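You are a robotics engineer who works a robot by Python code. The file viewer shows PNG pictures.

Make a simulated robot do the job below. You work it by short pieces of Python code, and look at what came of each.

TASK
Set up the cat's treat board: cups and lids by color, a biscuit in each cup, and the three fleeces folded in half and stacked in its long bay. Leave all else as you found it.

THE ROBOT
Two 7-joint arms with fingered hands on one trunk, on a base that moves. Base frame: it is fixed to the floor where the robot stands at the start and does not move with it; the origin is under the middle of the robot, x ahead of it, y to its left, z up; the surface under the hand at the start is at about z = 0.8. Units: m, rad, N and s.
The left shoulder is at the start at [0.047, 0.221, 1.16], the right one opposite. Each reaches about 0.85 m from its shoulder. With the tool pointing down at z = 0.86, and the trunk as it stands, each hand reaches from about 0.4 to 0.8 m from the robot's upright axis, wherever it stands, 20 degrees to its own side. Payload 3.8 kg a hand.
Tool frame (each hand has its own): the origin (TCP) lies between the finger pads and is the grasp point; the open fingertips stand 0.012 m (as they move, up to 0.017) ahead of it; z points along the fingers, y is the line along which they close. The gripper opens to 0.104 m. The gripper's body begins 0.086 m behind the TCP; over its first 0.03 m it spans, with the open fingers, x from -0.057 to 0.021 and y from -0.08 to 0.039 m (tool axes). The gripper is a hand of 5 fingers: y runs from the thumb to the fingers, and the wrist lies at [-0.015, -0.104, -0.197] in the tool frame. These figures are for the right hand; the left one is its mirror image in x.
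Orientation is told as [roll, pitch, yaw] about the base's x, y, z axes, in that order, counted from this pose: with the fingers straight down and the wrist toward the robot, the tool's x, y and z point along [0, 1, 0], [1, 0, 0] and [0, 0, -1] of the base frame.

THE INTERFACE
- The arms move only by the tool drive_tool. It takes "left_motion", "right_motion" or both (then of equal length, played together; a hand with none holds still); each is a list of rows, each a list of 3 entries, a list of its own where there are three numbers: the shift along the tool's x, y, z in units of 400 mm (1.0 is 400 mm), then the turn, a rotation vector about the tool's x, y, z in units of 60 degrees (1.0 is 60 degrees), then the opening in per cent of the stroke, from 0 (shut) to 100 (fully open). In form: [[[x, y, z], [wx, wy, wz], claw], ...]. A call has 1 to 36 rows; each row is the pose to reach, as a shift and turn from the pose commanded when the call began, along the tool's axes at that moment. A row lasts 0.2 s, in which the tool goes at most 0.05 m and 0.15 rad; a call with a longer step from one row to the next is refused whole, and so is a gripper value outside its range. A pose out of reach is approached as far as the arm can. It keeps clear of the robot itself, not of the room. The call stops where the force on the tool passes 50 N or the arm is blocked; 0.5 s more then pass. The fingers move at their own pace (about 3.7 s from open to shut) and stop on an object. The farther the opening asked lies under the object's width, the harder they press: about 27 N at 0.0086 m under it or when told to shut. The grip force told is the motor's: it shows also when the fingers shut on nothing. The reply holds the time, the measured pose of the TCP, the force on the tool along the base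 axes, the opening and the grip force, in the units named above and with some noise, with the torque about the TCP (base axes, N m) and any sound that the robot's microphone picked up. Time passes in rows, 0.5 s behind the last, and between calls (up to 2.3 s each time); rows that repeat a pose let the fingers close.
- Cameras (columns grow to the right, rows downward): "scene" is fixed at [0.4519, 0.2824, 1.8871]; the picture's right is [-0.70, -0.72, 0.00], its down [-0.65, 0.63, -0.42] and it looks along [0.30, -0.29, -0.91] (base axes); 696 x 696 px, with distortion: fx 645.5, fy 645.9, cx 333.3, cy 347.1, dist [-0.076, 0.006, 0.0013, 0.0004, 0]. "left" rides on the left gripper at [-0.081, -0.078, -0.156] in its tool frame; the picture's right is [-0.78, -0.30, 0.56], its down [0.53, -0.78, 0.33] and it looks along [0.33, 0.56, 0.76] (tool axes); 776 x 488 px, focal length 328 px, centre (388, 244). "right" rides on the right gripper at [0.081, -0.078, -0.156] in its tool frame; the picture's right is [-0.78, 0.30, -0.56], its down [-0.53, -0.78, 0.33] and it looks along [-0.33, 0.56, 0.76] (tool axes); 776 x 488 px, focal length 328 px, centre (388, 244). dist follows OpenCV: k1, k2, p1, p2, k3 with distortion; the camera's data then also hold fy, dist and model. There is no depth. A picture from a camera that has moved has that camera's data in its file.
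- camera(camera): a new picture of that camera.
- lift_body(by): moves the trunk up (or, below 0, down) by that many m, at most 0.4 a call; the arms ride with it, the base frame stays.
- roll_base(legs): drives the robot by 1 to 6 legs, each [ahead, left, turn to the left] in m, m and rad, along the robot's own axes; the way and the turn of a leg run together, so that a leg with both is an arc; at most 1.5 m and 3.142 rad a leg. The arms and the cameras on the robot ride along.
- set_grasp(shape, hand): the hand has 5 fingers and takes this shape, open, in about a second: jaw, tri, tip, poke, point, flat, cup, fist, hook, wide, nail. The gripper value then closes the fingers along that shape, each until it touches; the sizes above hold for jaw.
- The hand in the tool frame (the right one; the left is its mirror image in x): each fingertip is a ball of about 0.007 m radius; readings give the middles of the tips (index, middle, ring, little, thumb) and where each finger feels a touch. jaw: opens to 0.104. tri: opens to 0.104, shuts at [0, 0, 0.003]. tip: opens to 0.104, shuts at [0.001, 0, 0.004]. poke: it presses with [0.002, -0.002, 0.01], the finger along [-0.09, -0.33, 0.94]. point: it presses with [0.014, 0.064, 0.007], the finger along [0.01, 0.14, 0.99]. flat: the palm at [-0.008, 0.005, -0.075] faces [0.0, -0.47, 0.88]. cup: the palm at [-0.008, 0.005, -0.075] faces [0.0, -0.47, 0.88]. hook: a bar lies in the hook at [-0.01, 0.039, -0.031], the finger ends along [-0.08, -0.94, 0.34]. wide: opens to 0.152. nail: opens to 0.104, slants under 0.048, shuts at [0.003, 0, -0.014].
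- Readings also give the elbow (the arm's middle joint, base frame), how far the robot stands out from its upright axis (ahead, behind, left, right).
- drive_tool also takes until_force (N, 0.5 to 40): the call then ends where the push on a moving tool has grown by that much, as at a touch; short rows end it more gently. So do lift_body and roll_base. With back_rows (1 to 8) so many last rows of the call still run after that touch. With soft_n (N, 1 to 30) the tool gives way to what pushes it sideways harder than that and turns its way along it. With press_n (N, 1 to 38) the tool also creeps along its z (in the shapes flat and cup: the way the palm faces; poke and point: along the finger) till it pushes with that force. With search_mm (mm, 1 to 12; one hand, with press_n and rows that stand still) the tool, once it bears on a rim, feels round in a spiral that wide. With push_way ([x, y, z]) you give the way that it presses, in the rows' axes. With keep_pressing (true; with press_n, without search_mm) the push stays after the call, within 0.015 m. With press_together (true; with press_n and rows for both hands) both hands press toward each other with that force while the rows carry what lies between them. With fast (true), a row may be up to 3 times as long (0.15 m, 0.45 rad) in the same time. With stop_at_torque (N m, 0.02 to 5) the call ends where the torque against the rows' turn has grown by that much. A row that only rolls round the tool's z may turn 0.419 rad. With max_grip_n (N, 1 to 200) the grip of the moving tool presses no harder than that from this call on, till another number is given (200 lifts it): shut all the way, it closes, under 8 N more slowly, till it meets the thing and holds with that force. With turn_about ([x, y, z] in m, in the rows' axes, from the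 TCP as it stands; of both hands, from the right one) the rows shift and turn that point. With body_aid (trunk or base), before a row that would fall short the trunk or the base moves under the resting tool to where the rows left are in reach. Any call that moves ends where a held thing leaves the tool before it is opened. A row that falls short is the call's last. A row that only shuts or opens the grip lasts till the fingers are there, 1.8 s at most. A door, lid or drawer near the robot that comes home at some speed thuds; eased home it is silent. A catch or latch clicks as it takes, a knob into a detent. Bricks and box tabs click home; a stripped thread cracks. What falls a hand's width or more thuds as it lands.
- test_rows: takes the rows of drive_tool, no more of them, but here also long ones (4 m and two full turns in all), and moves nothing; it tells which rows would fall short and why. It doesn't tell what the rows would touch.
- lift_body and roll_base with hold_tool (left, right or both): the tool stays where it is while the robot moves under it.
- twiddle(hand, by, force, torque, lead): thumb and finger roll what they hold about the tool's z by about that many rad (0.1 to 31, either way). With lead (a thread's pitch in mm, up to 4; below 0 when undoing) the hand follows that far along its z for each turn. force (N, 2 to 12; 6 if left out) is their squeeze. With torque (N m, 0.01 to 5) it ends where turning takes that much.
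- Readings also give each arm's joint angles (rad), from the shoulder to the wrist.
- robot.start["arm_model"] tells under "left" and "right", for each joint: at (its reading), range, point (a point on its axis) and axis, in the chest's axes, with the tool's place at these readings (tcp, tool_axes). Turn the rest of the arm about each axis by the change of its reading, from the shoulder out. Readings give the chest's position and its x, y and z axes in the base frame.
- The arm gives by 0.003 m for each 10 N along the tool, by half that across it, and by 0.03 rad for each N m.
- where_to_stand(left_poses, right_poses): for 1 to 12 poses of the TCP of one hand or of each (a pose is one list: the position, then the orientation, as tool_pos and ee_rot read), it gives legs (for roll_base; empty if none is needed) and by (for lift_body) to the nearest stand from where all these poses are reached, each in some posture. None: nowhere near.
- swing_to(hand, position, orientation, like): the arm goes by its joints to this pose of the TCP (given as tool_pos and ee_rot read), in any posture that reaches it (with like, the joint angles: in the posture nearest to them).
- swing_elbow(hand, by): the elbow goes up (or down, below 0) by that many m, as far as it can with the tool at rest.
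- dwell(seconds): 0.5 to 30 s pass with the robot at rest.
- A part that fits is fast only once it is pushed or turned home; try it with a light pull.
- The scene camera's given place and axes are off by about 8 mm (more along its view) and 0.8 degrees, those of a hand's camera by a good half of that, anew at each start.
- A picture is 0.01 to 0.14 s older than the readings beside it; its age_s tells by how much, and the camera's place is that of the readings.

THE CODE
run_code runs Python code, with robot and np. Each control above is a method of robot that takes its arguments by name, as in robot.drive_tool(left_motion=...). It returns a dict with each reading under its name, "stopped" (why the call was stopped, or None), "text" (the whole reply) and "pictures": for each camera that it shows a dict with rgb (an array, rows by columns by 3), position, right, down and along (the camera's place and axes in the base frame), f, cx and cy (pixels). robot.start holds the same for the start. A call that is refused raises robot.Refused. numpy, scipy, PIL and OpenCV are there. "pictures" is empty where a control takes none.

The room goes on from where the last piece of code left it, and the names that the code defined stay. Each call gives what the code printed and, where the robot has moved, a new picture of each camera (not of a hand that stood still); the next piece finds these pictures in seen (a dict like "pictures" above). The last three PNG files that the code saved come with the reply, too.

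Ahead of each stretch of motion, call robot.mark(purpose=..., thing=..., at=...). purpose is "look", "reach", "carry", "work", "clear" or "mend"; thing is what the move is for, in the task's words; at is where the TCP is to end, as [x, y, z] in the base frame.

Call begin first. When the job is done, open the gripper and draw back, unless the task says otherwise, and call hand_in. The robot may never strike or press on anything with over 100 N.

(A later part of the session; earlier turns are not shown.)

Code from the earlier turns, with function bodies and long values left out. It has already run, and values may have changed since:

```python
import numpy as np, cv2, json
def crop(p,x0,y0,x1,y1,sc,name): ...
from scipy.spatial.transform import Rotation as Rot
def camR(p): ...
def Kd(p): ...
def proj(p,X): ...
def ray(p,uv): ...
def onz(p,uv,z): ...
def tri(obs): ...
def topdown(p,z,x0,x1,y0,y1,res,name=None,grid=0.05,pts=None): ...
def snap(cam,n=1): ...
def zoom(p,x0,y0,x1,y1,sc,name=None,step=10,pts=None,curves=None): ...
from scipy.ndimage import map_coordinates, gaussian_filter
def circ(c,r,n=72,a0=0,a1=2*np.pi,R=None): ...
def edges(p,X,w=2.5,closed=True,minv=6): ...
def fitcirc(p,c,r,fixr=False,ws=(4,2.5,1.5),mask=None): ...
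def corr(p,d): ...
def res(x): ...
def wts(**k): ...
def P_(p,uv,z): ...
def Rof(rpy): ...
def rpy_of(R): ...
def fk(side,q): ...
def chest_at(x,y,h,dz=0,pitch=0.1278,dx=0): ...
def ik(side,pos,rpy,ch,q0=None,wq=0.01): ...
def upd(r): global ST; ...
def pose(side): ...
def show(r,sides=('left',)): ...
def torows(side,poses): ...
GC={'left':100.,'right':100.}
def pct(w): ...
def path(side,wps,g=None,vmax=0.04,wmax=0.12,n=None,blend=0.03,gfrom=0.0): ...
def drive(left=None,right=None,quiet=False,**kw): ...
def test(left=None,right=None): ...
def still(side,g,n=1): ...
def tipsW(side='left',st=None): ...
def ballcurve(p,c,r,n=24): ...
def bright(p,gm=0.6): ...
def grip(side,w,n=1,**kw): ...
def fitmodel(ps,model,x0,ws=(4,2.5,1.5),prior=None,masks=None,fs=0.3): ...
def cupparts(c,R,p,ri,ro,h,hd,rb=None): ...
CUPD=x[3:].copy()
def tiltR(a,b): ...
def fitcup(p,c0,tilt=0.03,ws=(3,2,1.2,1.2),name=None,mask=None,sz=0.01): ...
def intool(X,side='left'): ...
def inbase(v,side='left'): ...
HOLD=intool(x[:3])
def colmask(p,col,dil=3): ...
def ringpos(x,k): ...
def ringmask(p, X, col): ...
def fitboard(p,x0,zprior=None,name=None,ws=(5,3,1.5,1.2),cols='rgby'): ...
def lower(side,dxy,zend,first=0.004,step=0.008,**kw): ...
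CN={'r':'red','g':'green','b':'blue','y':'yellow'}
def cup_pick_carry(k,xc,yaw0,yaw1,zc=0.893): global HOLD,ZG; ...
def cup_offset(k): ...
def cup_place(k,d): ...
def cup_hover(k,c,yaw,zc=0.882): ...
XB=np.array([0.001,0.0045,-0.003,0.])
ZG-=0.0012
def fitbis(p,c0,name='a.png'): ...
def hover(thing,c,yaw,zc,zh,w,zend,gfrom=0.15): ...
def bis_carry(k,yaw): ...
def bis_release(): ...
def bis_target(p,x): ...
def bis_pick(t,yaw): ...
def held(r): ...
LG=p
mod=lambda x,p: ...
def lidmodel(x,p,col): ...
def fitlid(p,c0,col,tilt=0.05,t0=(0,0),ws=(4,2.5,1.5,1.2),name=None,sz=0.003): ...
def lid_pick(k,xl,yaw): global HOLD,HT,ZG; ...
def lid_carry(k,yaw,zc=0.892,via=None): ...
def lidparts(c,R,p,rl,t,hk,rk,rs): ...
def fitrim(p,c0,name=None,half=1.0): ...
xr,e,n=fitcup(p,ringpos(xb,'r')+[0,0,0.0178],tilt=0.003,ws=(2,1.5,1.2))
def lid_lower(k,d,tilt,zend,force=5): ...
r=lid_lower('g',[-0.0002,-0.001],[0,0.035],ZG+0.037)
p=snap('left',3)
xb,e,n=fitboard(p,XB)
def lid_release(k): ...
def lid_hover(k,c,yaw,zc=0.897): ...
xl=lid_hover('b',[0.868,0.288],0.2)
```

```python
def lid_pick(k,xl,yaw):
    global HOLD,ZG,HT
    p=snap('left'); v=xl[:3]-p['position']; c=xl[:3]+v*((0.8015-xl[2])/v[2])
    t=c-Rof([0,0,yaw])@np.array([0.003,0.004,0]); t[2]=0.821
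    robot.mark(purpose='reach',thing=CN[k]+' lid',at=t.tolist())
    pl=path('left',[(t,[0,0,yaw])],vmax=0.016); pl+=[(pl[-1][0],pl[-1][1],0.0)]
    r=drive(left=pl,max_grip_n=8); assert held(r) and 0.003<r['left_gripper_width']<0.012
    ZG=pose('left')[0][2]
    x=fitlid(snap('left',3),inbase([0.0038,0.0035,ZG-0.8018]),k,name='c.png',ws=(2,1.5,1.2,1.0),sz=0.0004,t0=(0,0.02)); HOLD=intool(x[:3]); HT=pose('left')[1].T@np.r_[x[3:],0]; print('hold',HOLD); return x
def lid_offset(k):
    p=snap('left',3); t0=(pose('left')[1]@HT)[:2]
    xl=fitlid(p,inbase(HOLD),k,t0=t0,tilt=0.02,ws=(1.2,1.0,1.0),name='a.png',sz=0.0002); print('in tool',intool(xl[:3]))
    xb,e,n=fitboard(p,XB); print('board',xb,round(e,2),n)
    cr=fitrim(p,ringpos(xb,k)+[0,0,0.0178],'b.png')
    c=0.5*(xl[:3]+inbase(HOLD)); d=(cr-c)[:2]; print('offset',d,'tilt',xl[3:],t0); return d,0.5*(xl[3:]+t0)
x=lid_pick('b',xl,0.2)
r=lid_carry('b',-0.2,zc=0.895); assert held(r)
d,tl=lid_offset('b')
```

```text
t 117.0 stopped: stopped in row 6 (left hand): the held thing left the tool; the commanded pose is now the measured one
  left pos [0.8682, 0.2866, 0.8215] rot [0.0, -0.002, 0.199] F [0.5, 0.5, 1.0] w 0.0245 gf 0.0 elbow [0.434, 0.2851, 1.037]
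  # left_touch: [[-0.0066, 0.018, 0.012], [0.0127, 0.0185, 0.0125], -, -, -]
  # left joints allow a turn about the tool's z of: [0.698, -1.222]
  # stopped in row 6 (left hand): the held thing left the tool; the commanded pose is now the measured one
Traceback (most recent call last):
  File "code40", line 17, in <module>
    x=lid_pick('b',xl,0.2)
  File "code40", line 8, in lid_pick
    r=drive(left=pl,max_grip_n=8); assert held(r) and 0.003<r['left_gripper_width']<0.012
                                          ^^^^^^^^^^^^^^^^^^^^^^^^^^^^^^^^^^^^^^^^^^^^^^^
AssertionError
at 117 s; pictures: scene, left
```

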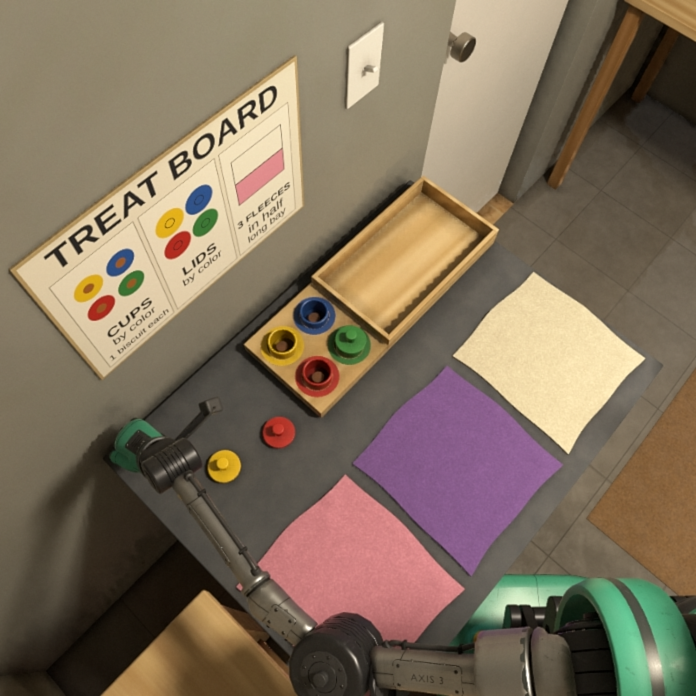

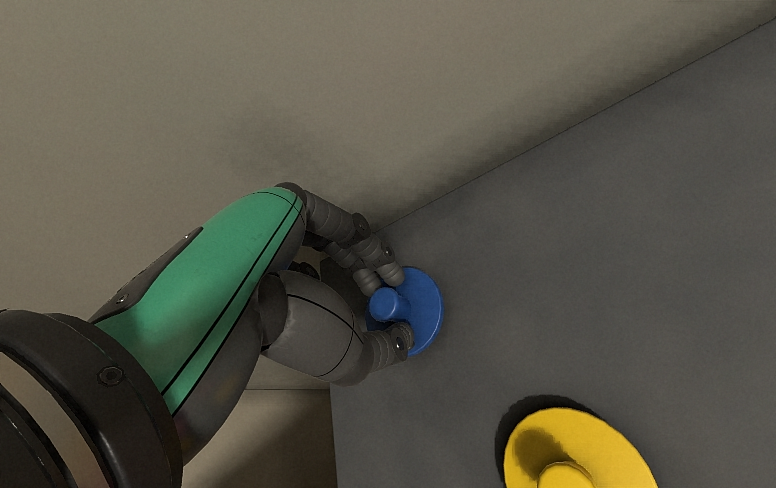

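```python
robot.mark(purpose='reach',thing='blue lid',at=[0.8682,0.2866,0.823])
p0,R=pose('left'); q=p0+[0,0,0.0017]
r=drive(left=[(q,R,pct(0.0245)),(q,R,0.0)],max_grip_n=8); assert held(r) and 0.003<r['left_gripper_width']<0.012
def lid_inhand(k):
    global HOLD,ZG,HT
    ZG=pose('left')[0][2]
    x=fitlid(snap('left',3),inbase([0.0038,0.0035,ZG-0.8018]),k,name='c.png',ws=(2,1.5,1.2,1.0),sz=0.0004,t0=(0,0.02)); HOLD=intool(x[:3]); HT=pose('left')[1].T@np.r_[x[3:],0]; print('hold',HOLD); return x
x=lid_inhand('b')
r=lid_carry('b',-0.2,zc=0.896); assert held(r)
d,tl=lid_offset('b')
```

```text
t 118.9 stopped: None
  left pos [0.8685, 0.2869, 0.8235] rot [0.0, -0.002, 0.199] F [0.3, -0.2, -0.4] w 0.0063 gf 7.8 elbow [0.4339, 0.286, 1.0381]
  # left_touch: [[-0.0063, 0.0058, 0.0028], [0.0049, 0.0046, 0.0042], -, -, [0.0002, -0.0098, 0.0022]]
  # left joints allow a turn about the tool's z of: [0.698, -1.222]
lid [ 0.8718  0.2908  0.8033 -0.0214  0.0402] 0.24 79
hold [0.0031 0.0039 0.0202]
t 122.8 stopped: None
  left pos [0.8725, -0.0799, 0.8831] rot [-0.005, -0.002, -0.201] F [0.2, 0.1, -0.7] w 0.0073 gf 8.1 elbow [0.501, 0.136, 1.0311]
  # left_touch: [[-0.0059, 0.0061, 0.0046], [0.0053, 0.0048, 0.0035], -, -, [-0.001, -0.0086, 0.0026]]
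  # left joints allow a turn about the tool's z of: [0.873, -1.047]
lid [ 0.8766 -0.0786  0.8644 -0.0139  0.0446] 0.18 90
in tool [0.0022 0.0038 0.0187]
board [ 0.0014  0.0052 -0.0035  0.003 ] 0.28 186
rim [ 0.8766 -0.0766] 0.26 51 off ring [-0.0008  0.0005]
offset [-0.0002  0.0015] tilt [-0.0139  0.0446] [-0.004   0.0454]
at 123 s; pictures: scene, left, c.png, a.png, b.png
```

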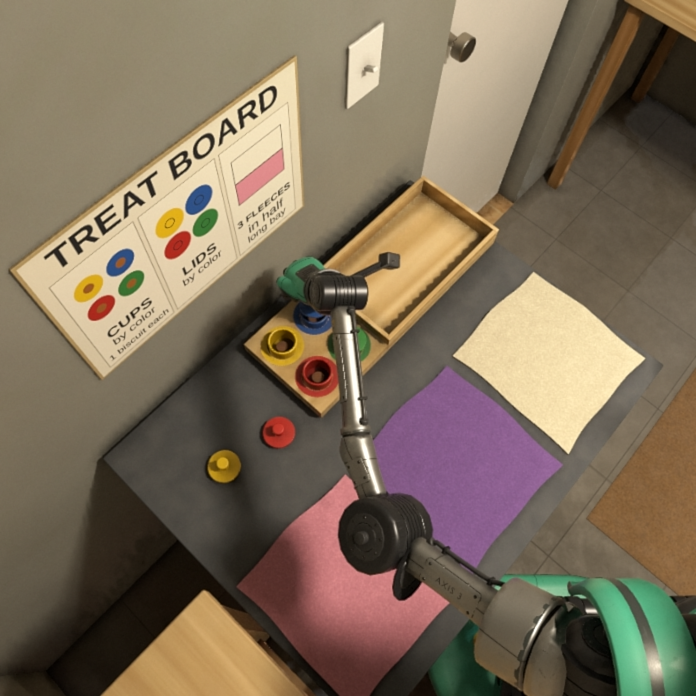

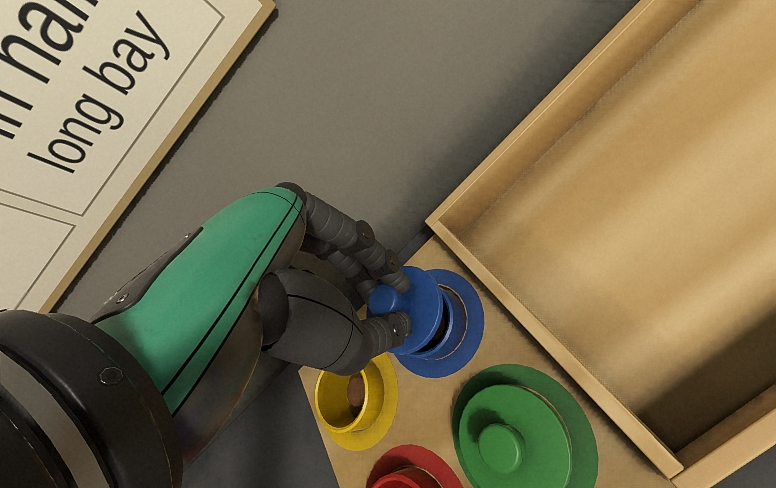

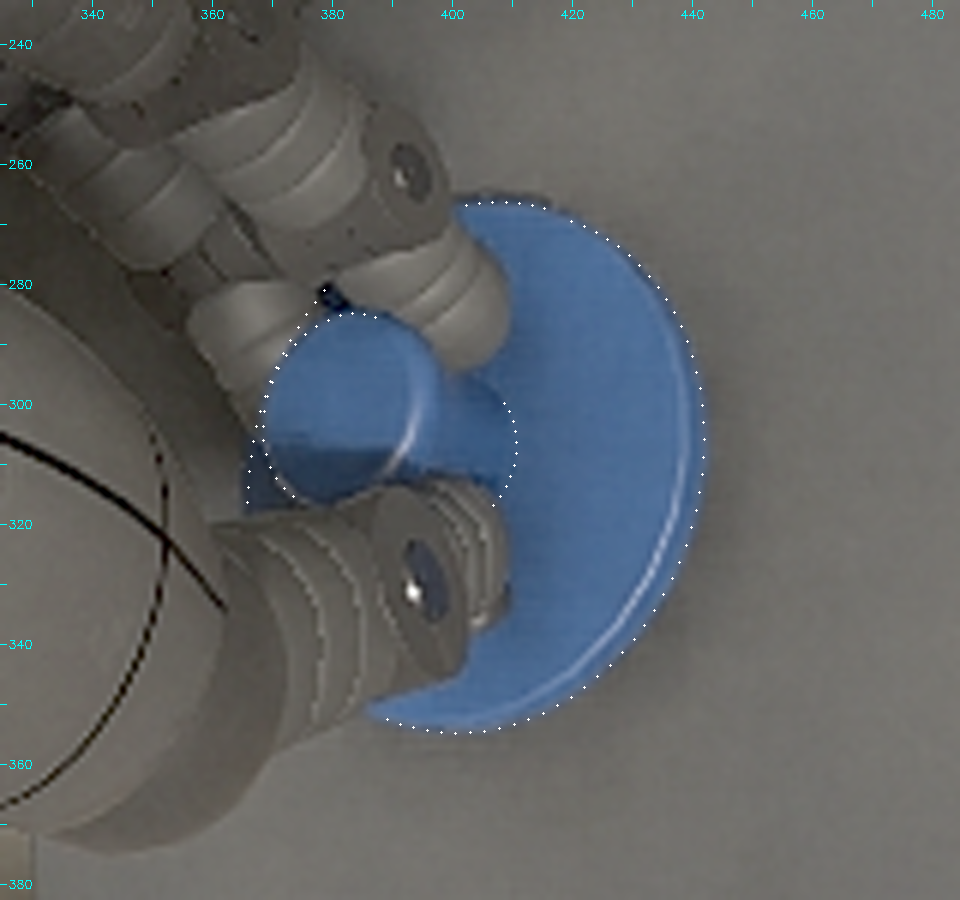

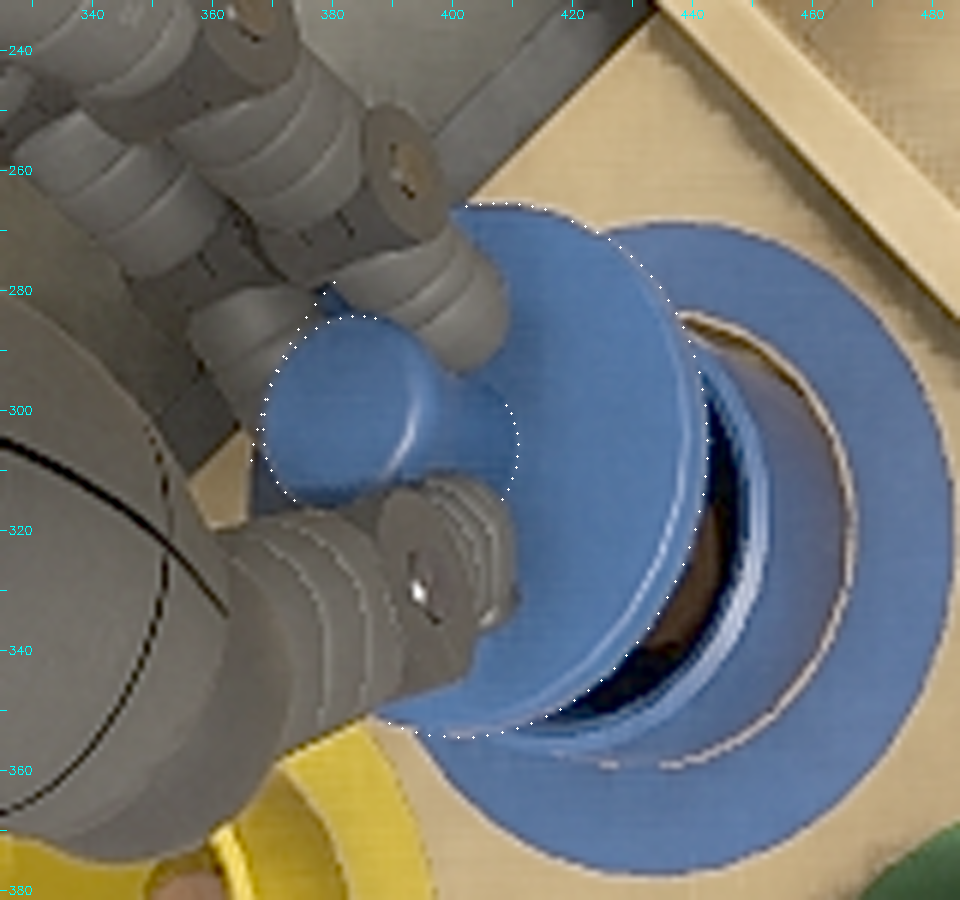

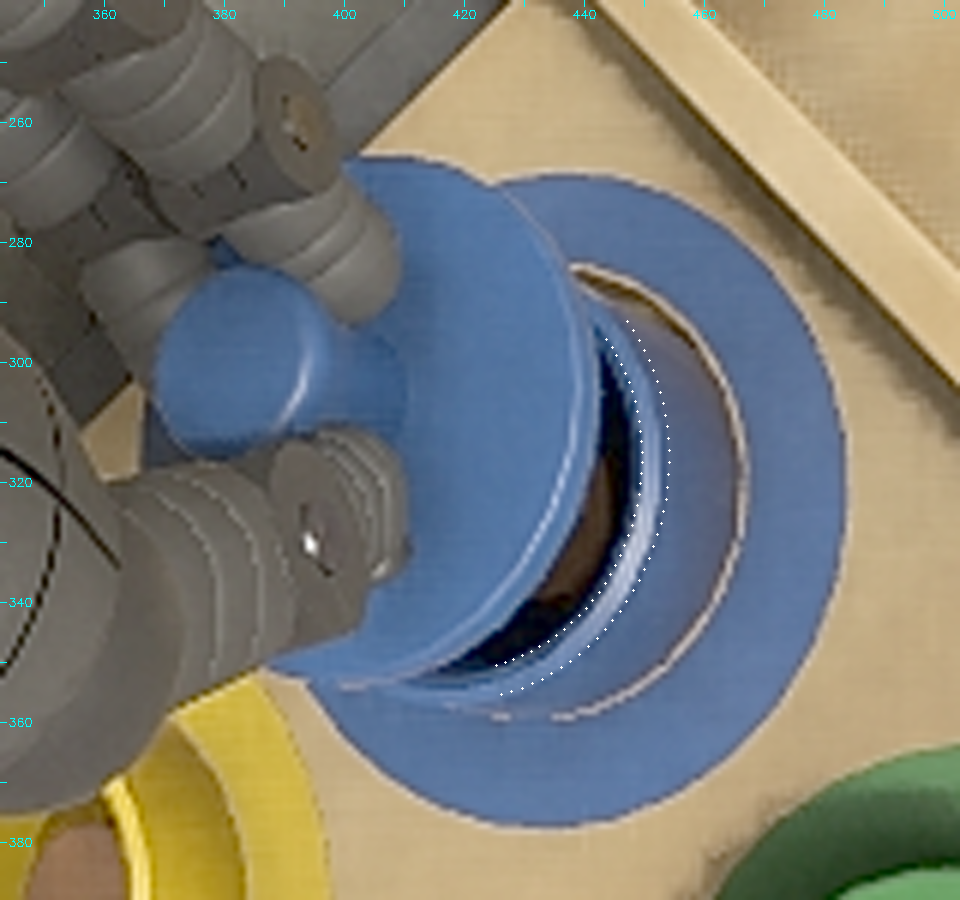

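```python
def fitrim(p,c0,name=None,half=1.15):
    v=p['position']-c0; a=np.arctan2(v[1],v[0]); G=gaussian_filter(p['rgb'].astype(float).sum(2),0.6); best=[]
    sm=lambda X:(lambda u:map_coordinates(G,[u[:,1],u[:,0]],order=1))(proj(p,X))
    ds=np.arange(-0.0035,0.00351,0.0002)
    for dx in ds:
        for dy in ds:
            c=c0+[dx,dy,0]; s=np.log(sm(circ(c,CUPD[0]+0.0005,40,a-half,a+half))+20)-np.log(sm(circ(c,CUPD[0]-0.0005,40,a-half,a+half))+20)
            best.append((s.mean(),dx,dy))
    s,dx,dy=max(best); c=c0+[dx,dy,0]
    if name:
        u=proj(p,c0)[0].astype(int); zoom(bright(p),u[0]-75,u[1]-75,u[0]+85,u[1]+75,6,name,curves=[proj(p,circ(c,r_,40,a-half,a+half)) for r_ in CUPD[:2]])
    print('rim',c,round(s,2),'off ring',round(dx,4),round(dy,4)); return c
d,tl=lid_offset('b')
```

```text
lid [ 0.8767 -0.0785  0.8643 -0.0124  0.0451] 0.19 93
in tool [0.0023 0.0038 0.0188]
board [ 0.0014  0.0052 -0.0035  0.0028] 0.27 185
rim [ 0.877  -0.0755  0.8373] 0.97 off ring -0.0005 0.0017
offset [0.0001 0.0027] tilt [-0.0124  0.0451] [-0.004   0.0454]
at 123 s; pictures: a.png, b.png
```

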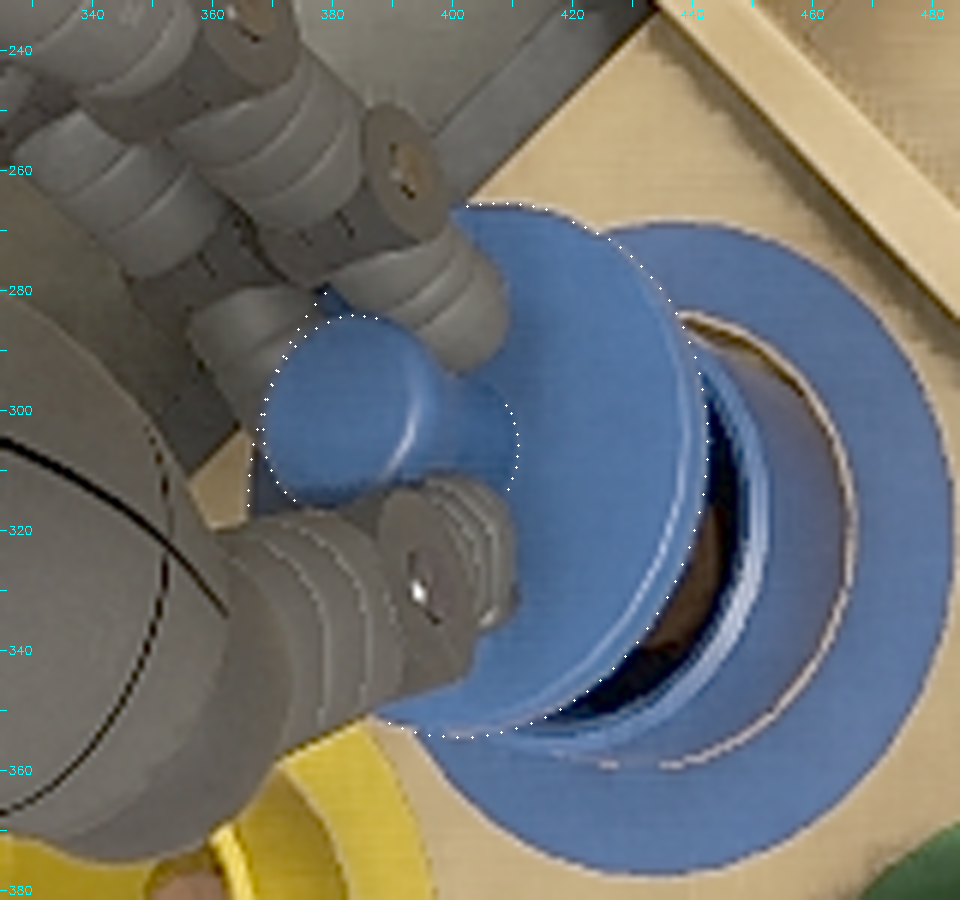

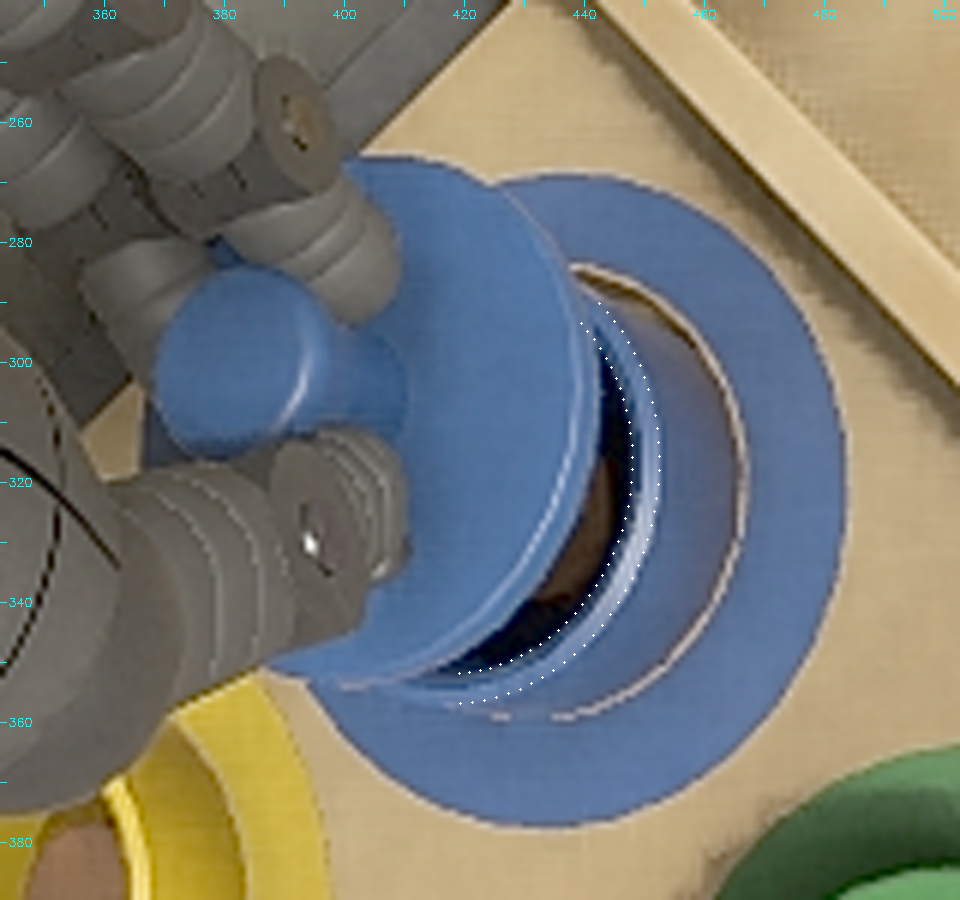

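```python
def lid_seat(k,d,tl):
    r=lid_lower(k,d,np.array(tl)*0.8,ZG+0.036)
    p=snap('left',3); xb,e,n=fitboard(p,XB)
    xl=fitlid(p,inbase(HOLD),k,ws=(1.5,1.2,1.0),name='b.png',sz=0.001); rel=xl[:3]-ringpos(xb,k); print('lid on ring',rel,'rise',pose('left')[0][2]-ZG)
    assert pose('left')[0][2]-ZG<0.0415,'not seated'
    lid_release(k)
lid_seat('b',[-0.0001,0.0022],tl)
xl=lid_hover('y',[0.778,0.221],0.1)
```

```text
t 124.2 stopped: None
  left pos [0.8721, -0.0775, 0.8614] rot [0.014, -0.033, -0.202] F [0.2, 0.1, 1.8] w 0.0073 gf 7.8 elbow [0.496, 0.1409, 1.022]
  # left_touch: [[-0.0058, 0.0059, 0.0043], [0.0053, 0.0055, 0.0037], -, -, [-0.0007, -0.009, 0.0017]]
  # left joints allow a turn about the tool's z of: [1.047, -1.047]
lid [ 0.878  -0.075   0.8417 -0.0069  0.0123] 0.25 62
lid on ring [0.0007 0.0018 0.0217] rise 0.037900000000000045
t 125.9 stopped: None
  left pos [0.8717, -0.0774, 0.8595] rot [0.015, -0.03, -0.202] F [0.3, -0.3, 0.0] w 0.0374 gf 5.6 elbow [0.496, 0.1409, 1.022]
  # left_mean force: [0.14, 0.02, 1.5]
  # left_touch: [[-0.0049, 0.0246, 0.0125], -, -, -, [-0.0007, -0.0274, 0.01]]
  # right_mean force: [-0.07, -0.37, 0.1]
  # left joints allow a turn about the tool's z of: [1.047, -1.047]
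t 129.1 stopped: None
  left pos [0.7776, 0.2213, 0.8537] rot [0.0, -0.002, 0.101] F [-0.2, 0.1, -0.7] w 0.0381 gf 0.2 elbow [0.3599, 0.3189, 1.002]
  # left joints allow a turn about the tool's z of: [1.571, -2.269]
lid [ 0.7801  0.223   0.8027  0.0087 -0.004 ] 0.19 126
at 129 s; pictures: scene, left, b.png, a.png
```

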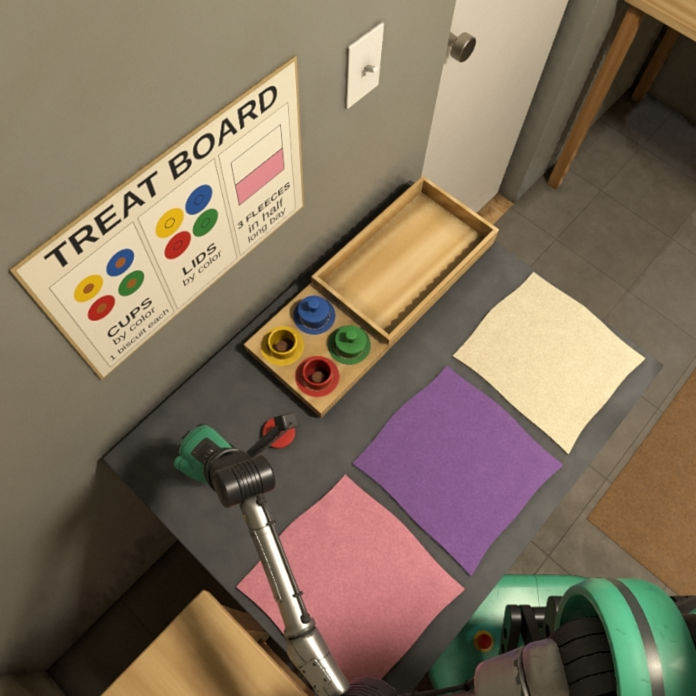

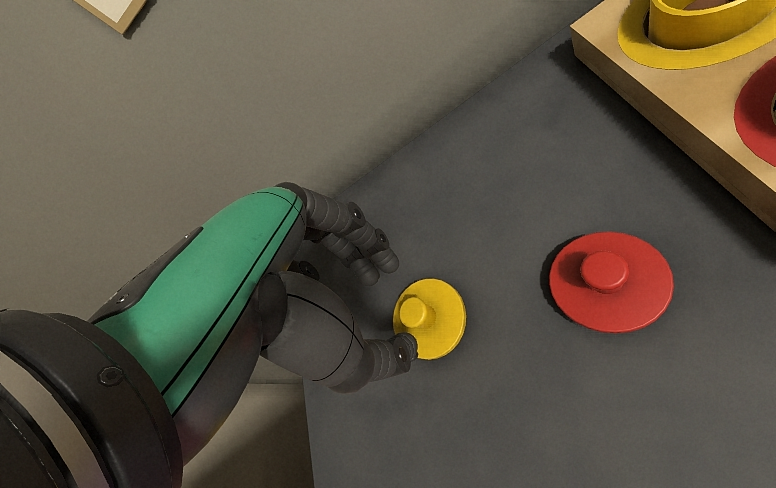

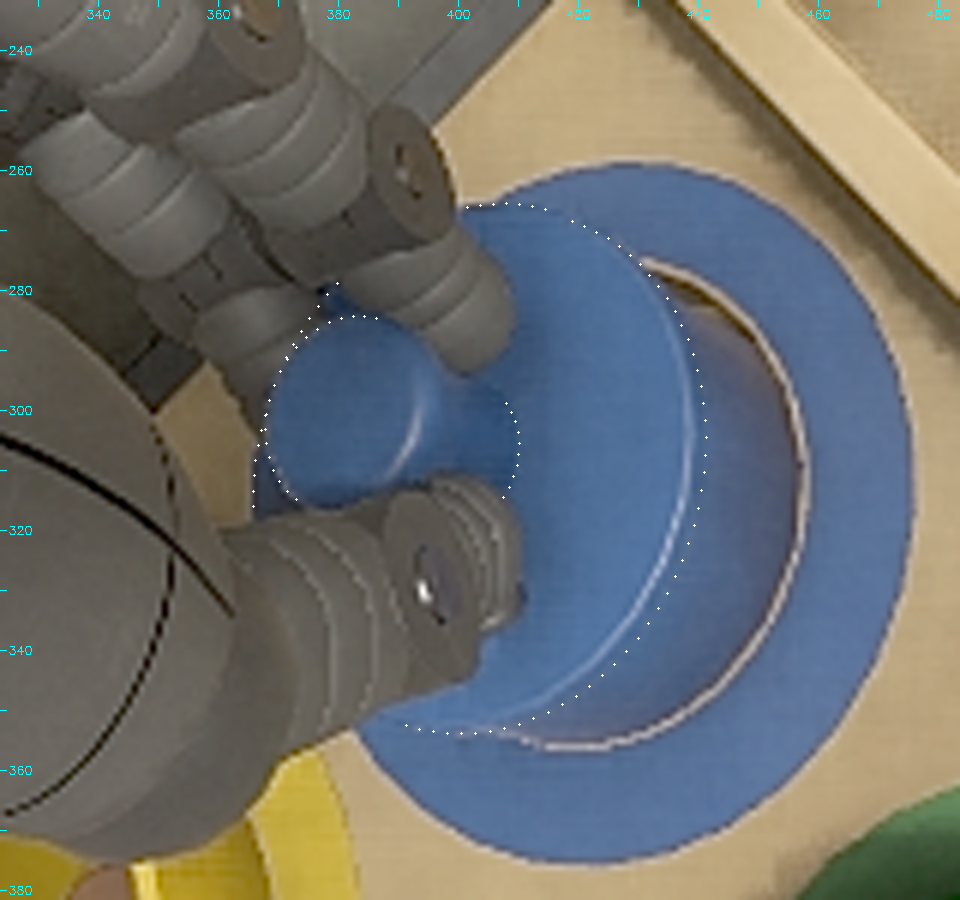

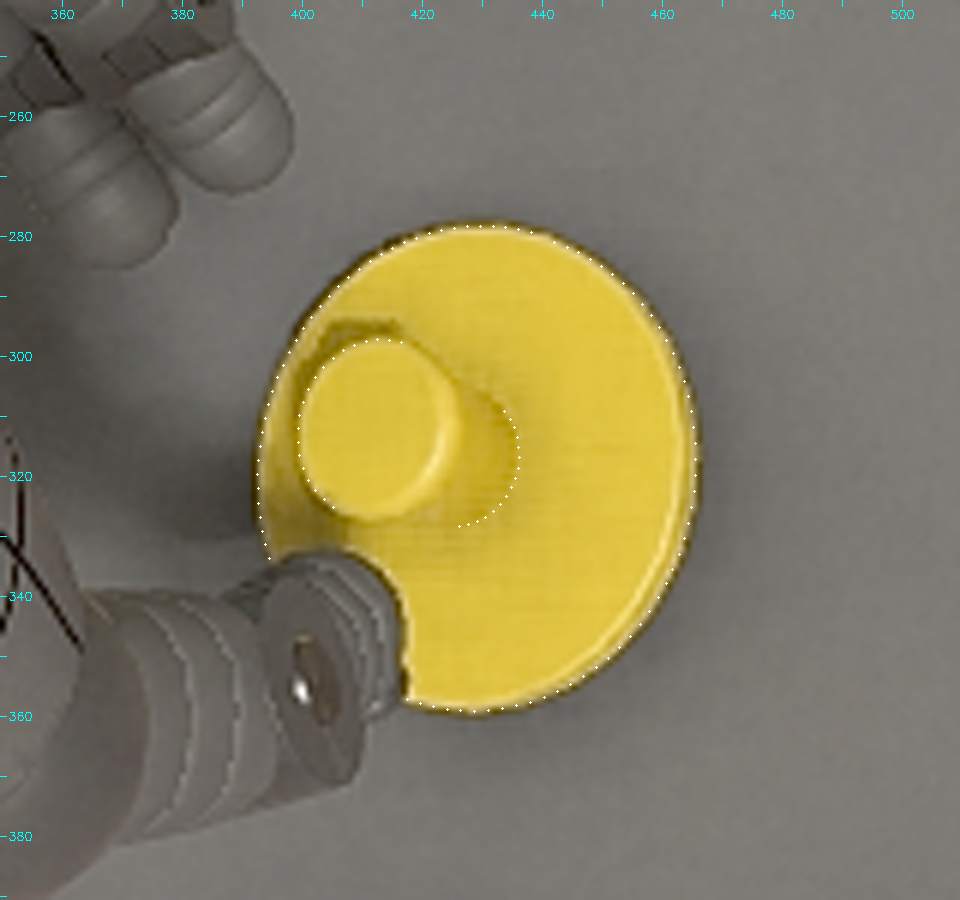

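```python
def lid_pick(k,xl,yaw):
    p=snap('left'); v=xl[:3]-p['position']; c=xl[:3]+v*((0.8015-xl[2])/v[2])
    t=c-Rof([0,0,yaw])@np.array([0.003,0.004,0]); t[2]=0.8228
    robot.mark(purpose='reach',thing=CN[k]+' lid',at=t.tolist())
    pl=path('left',[(t,[0,0,yaw])],vmax=0.016); pl+=[(pl[-1][0],pl[-1][1],0.0)]
    r=drive(left=pl,max_grip_n=8); assert held(r) and 0.003<r['left_gripper_width']<0.012
    return lid_inhand(k)
def lid_release(k):
    robot.mark(purpose='clear',thing=CN[k]+' lid',at=(pose('left')[0]+[0,0,0.03]).tolist())
    p0,R=pose('left'); drive(left=[(p0+[0,0,0.002],R,pct(0.036))]*2)
x=lid_pick('y',xl,0.1)
r=lid_carry('y',-0.1,zc=0.895); assert held(r)
d,tl=lid_offset('y')
```

```text
t 132.4 stopped: None
  left pos [0.7775, 0.2196, 0.8231] rot [0.0, -0.003, 0.101] F [0.0, 0.1, 0.0] w 0.0077 gf 5.2 elbow [0.3562, 0.317, 0.9971]
  # left_touch: [[-0.0045, 0.0083, 0.0026], [0.0051, 0.0064, 0.0036], -, -, [-0.0006, -0.0074, 0.0025]]
  # left joints allow a turn about the tool's z of: [1.571, -2.269]
lid [ 0.7821  0.222   0.8039 -0.0107  0.037 ] 0.21 95
hold [0.0019 0.0047 0.0192]
t 135.5 stopped: None
  left pos [0.8662, 0.0037, 0.8831] rot [-0.001, 0.0, -0.101] F [0.3, -0.3, -0.5] w 0.007 gf 6.1 elbow [0.4892, 0.208, 1.046]
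  # left_touch: [[-0.0051, 0.0083, 0.0028], [0.0047, 0.0062, 0.0042], -, -, [-0.0012, -0.0071, 0.0028]]
  # left joints allow a turn about the tool's z of: [1.222, -1.396]
lid [ 0.8709  0.0045  0.8648 -0.0311  0.0394] 0.19 89
in tool [0.0013 0.0046 0.0183]
board [ 0.0006  0.0051 -0.0026  0.0015] 0.22 261
rim [0.8722 0.0062 0.8382] 1.07 off ring -0.0001 -0.0001
offset [0.0012 0.0013] tilt [-0.0311  0.0394] [-0.003   0.0384]
at 135 s; pictures: scene, left, c.png, a.png, b.png
```

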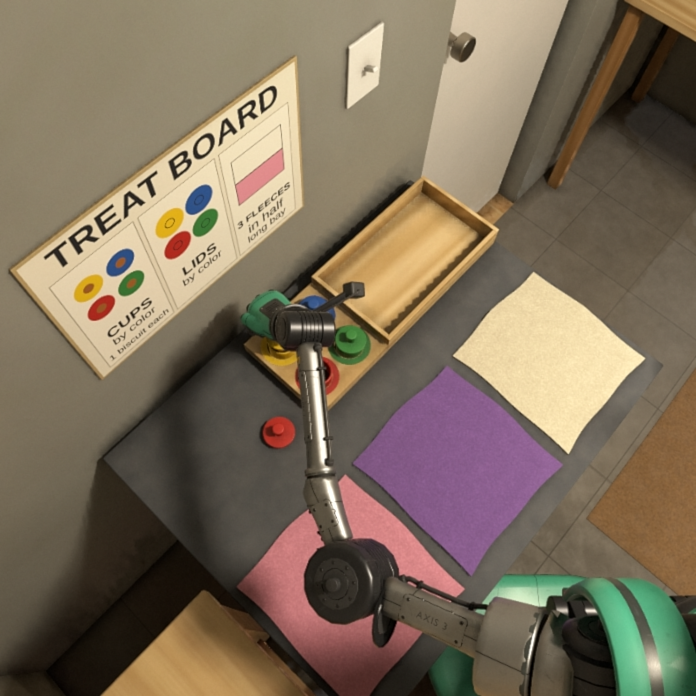

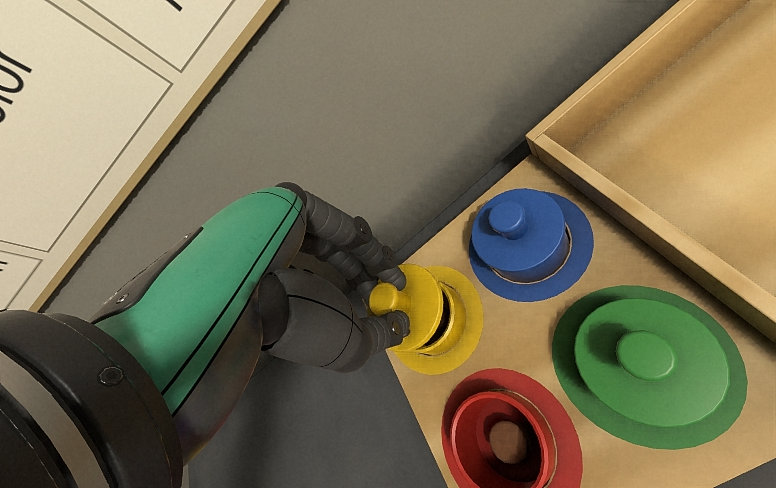

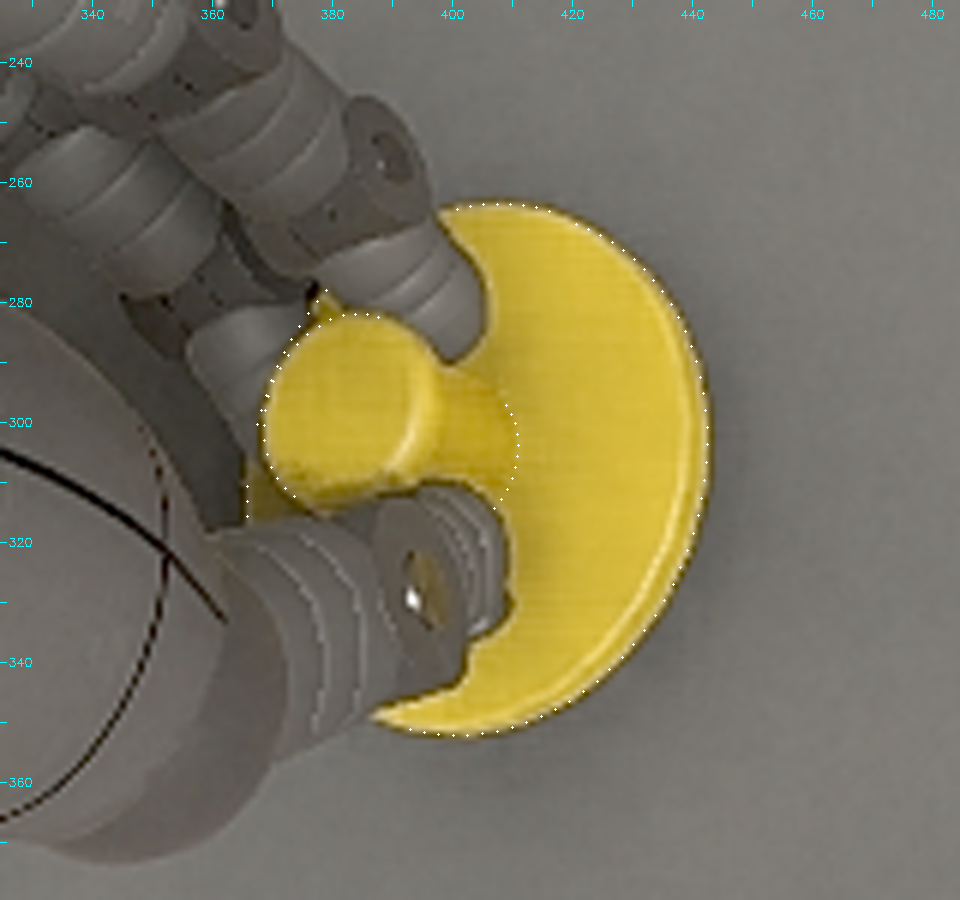

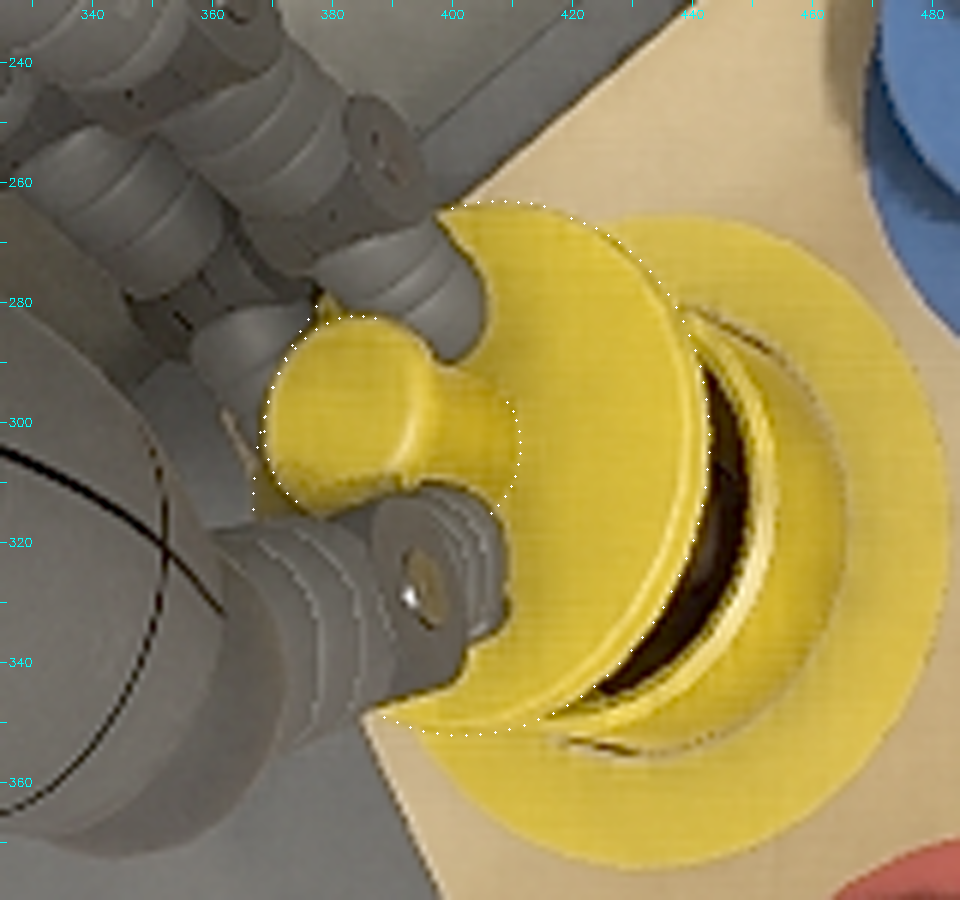

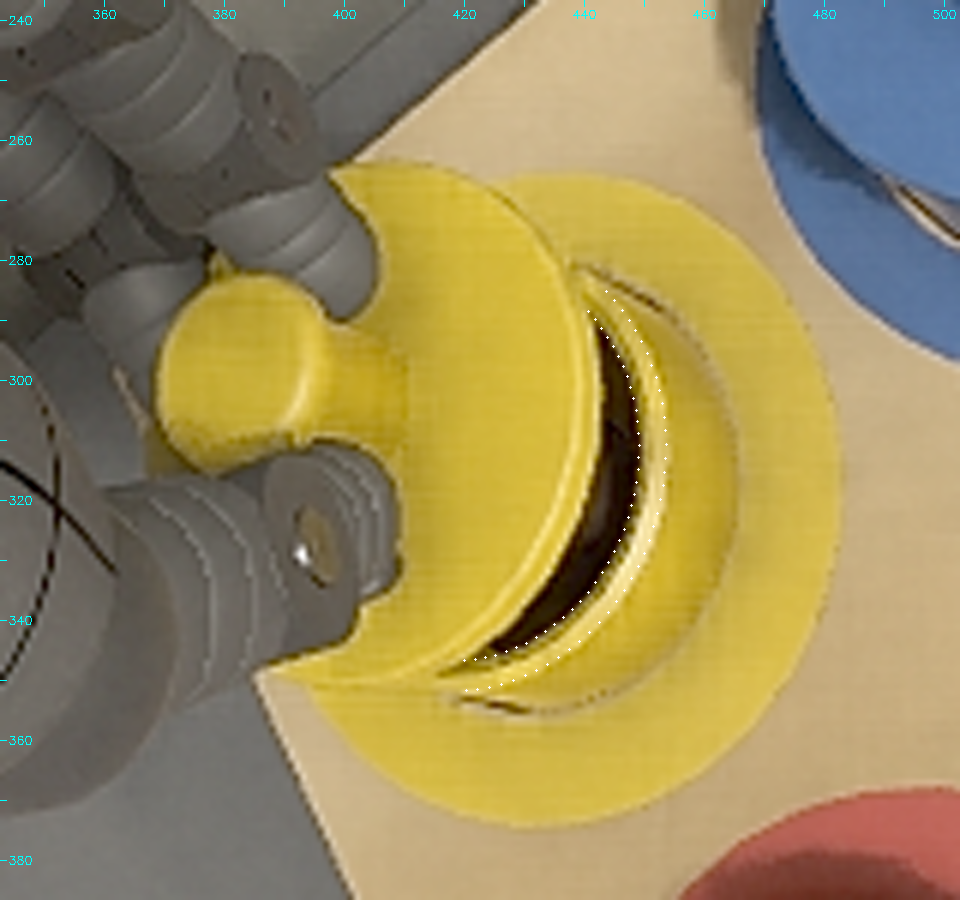

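```python
lid_seat('y',[0.0007,0.0007],[-0.008,0.039])
xl=lid_hover('r',[0.759,0.113],0.0)
```

```text
t 137.0 stopped: None
  left pos [0.8663, 0.0042, 0.862] rot [0.005, -0.035, -0.101] F [-0.1, 0.7, 4.3] w 0.007 gf 7.8 elbow [0.4843, 0.212, 1.0381]
  # left_touch: [[-0.0051, 0.0085, 0.0023], [0.0054, 0.0062, 0.0045], -, -, [-0.001, -0.0101, 0.0064]]
  # left joints allow a turn about the tool's z of: [1.222, -1.396]
lid [ 0.8717  0.0052  0.8444 -0.005   0.0104] 0.23 64
lid on ring [-0.0004 -0.0012  0.0237] rise 0.038899999999999935
t 137.9 stopped: None
  left pos [0.8661, 0.0043, 0.8618] rot [0.006, -0.033, -0.101] F [0.9, 0.4, 2.0] w 0.0182 gf 0.1 elbow [0.4843, 0.212, 1.0381]
  # left_touch: [-, -, -, -, [-0.0035, -0.0199, 0.0124]]
  # left joints allow a turn about the tool's z of: [1.222, -1.396]
t 140.4 stopped: None
  left pos [0.7586, 0.1134, 0.8542] rot [0.002, 0.0, -0.004] F [0.2, 0.0, -0.9] w 0.0388 gf 0.0 elbow [0.388, 0.322, 1.0329]
  # left joints allow a turn about the tool's z of: [2.443, -2.793]
lid [ 0.7625  0.1165  0.8005  0.0021 -0.0072] 0.2 105
at 140 s; pictures: scene, left, b.png, a.png
```

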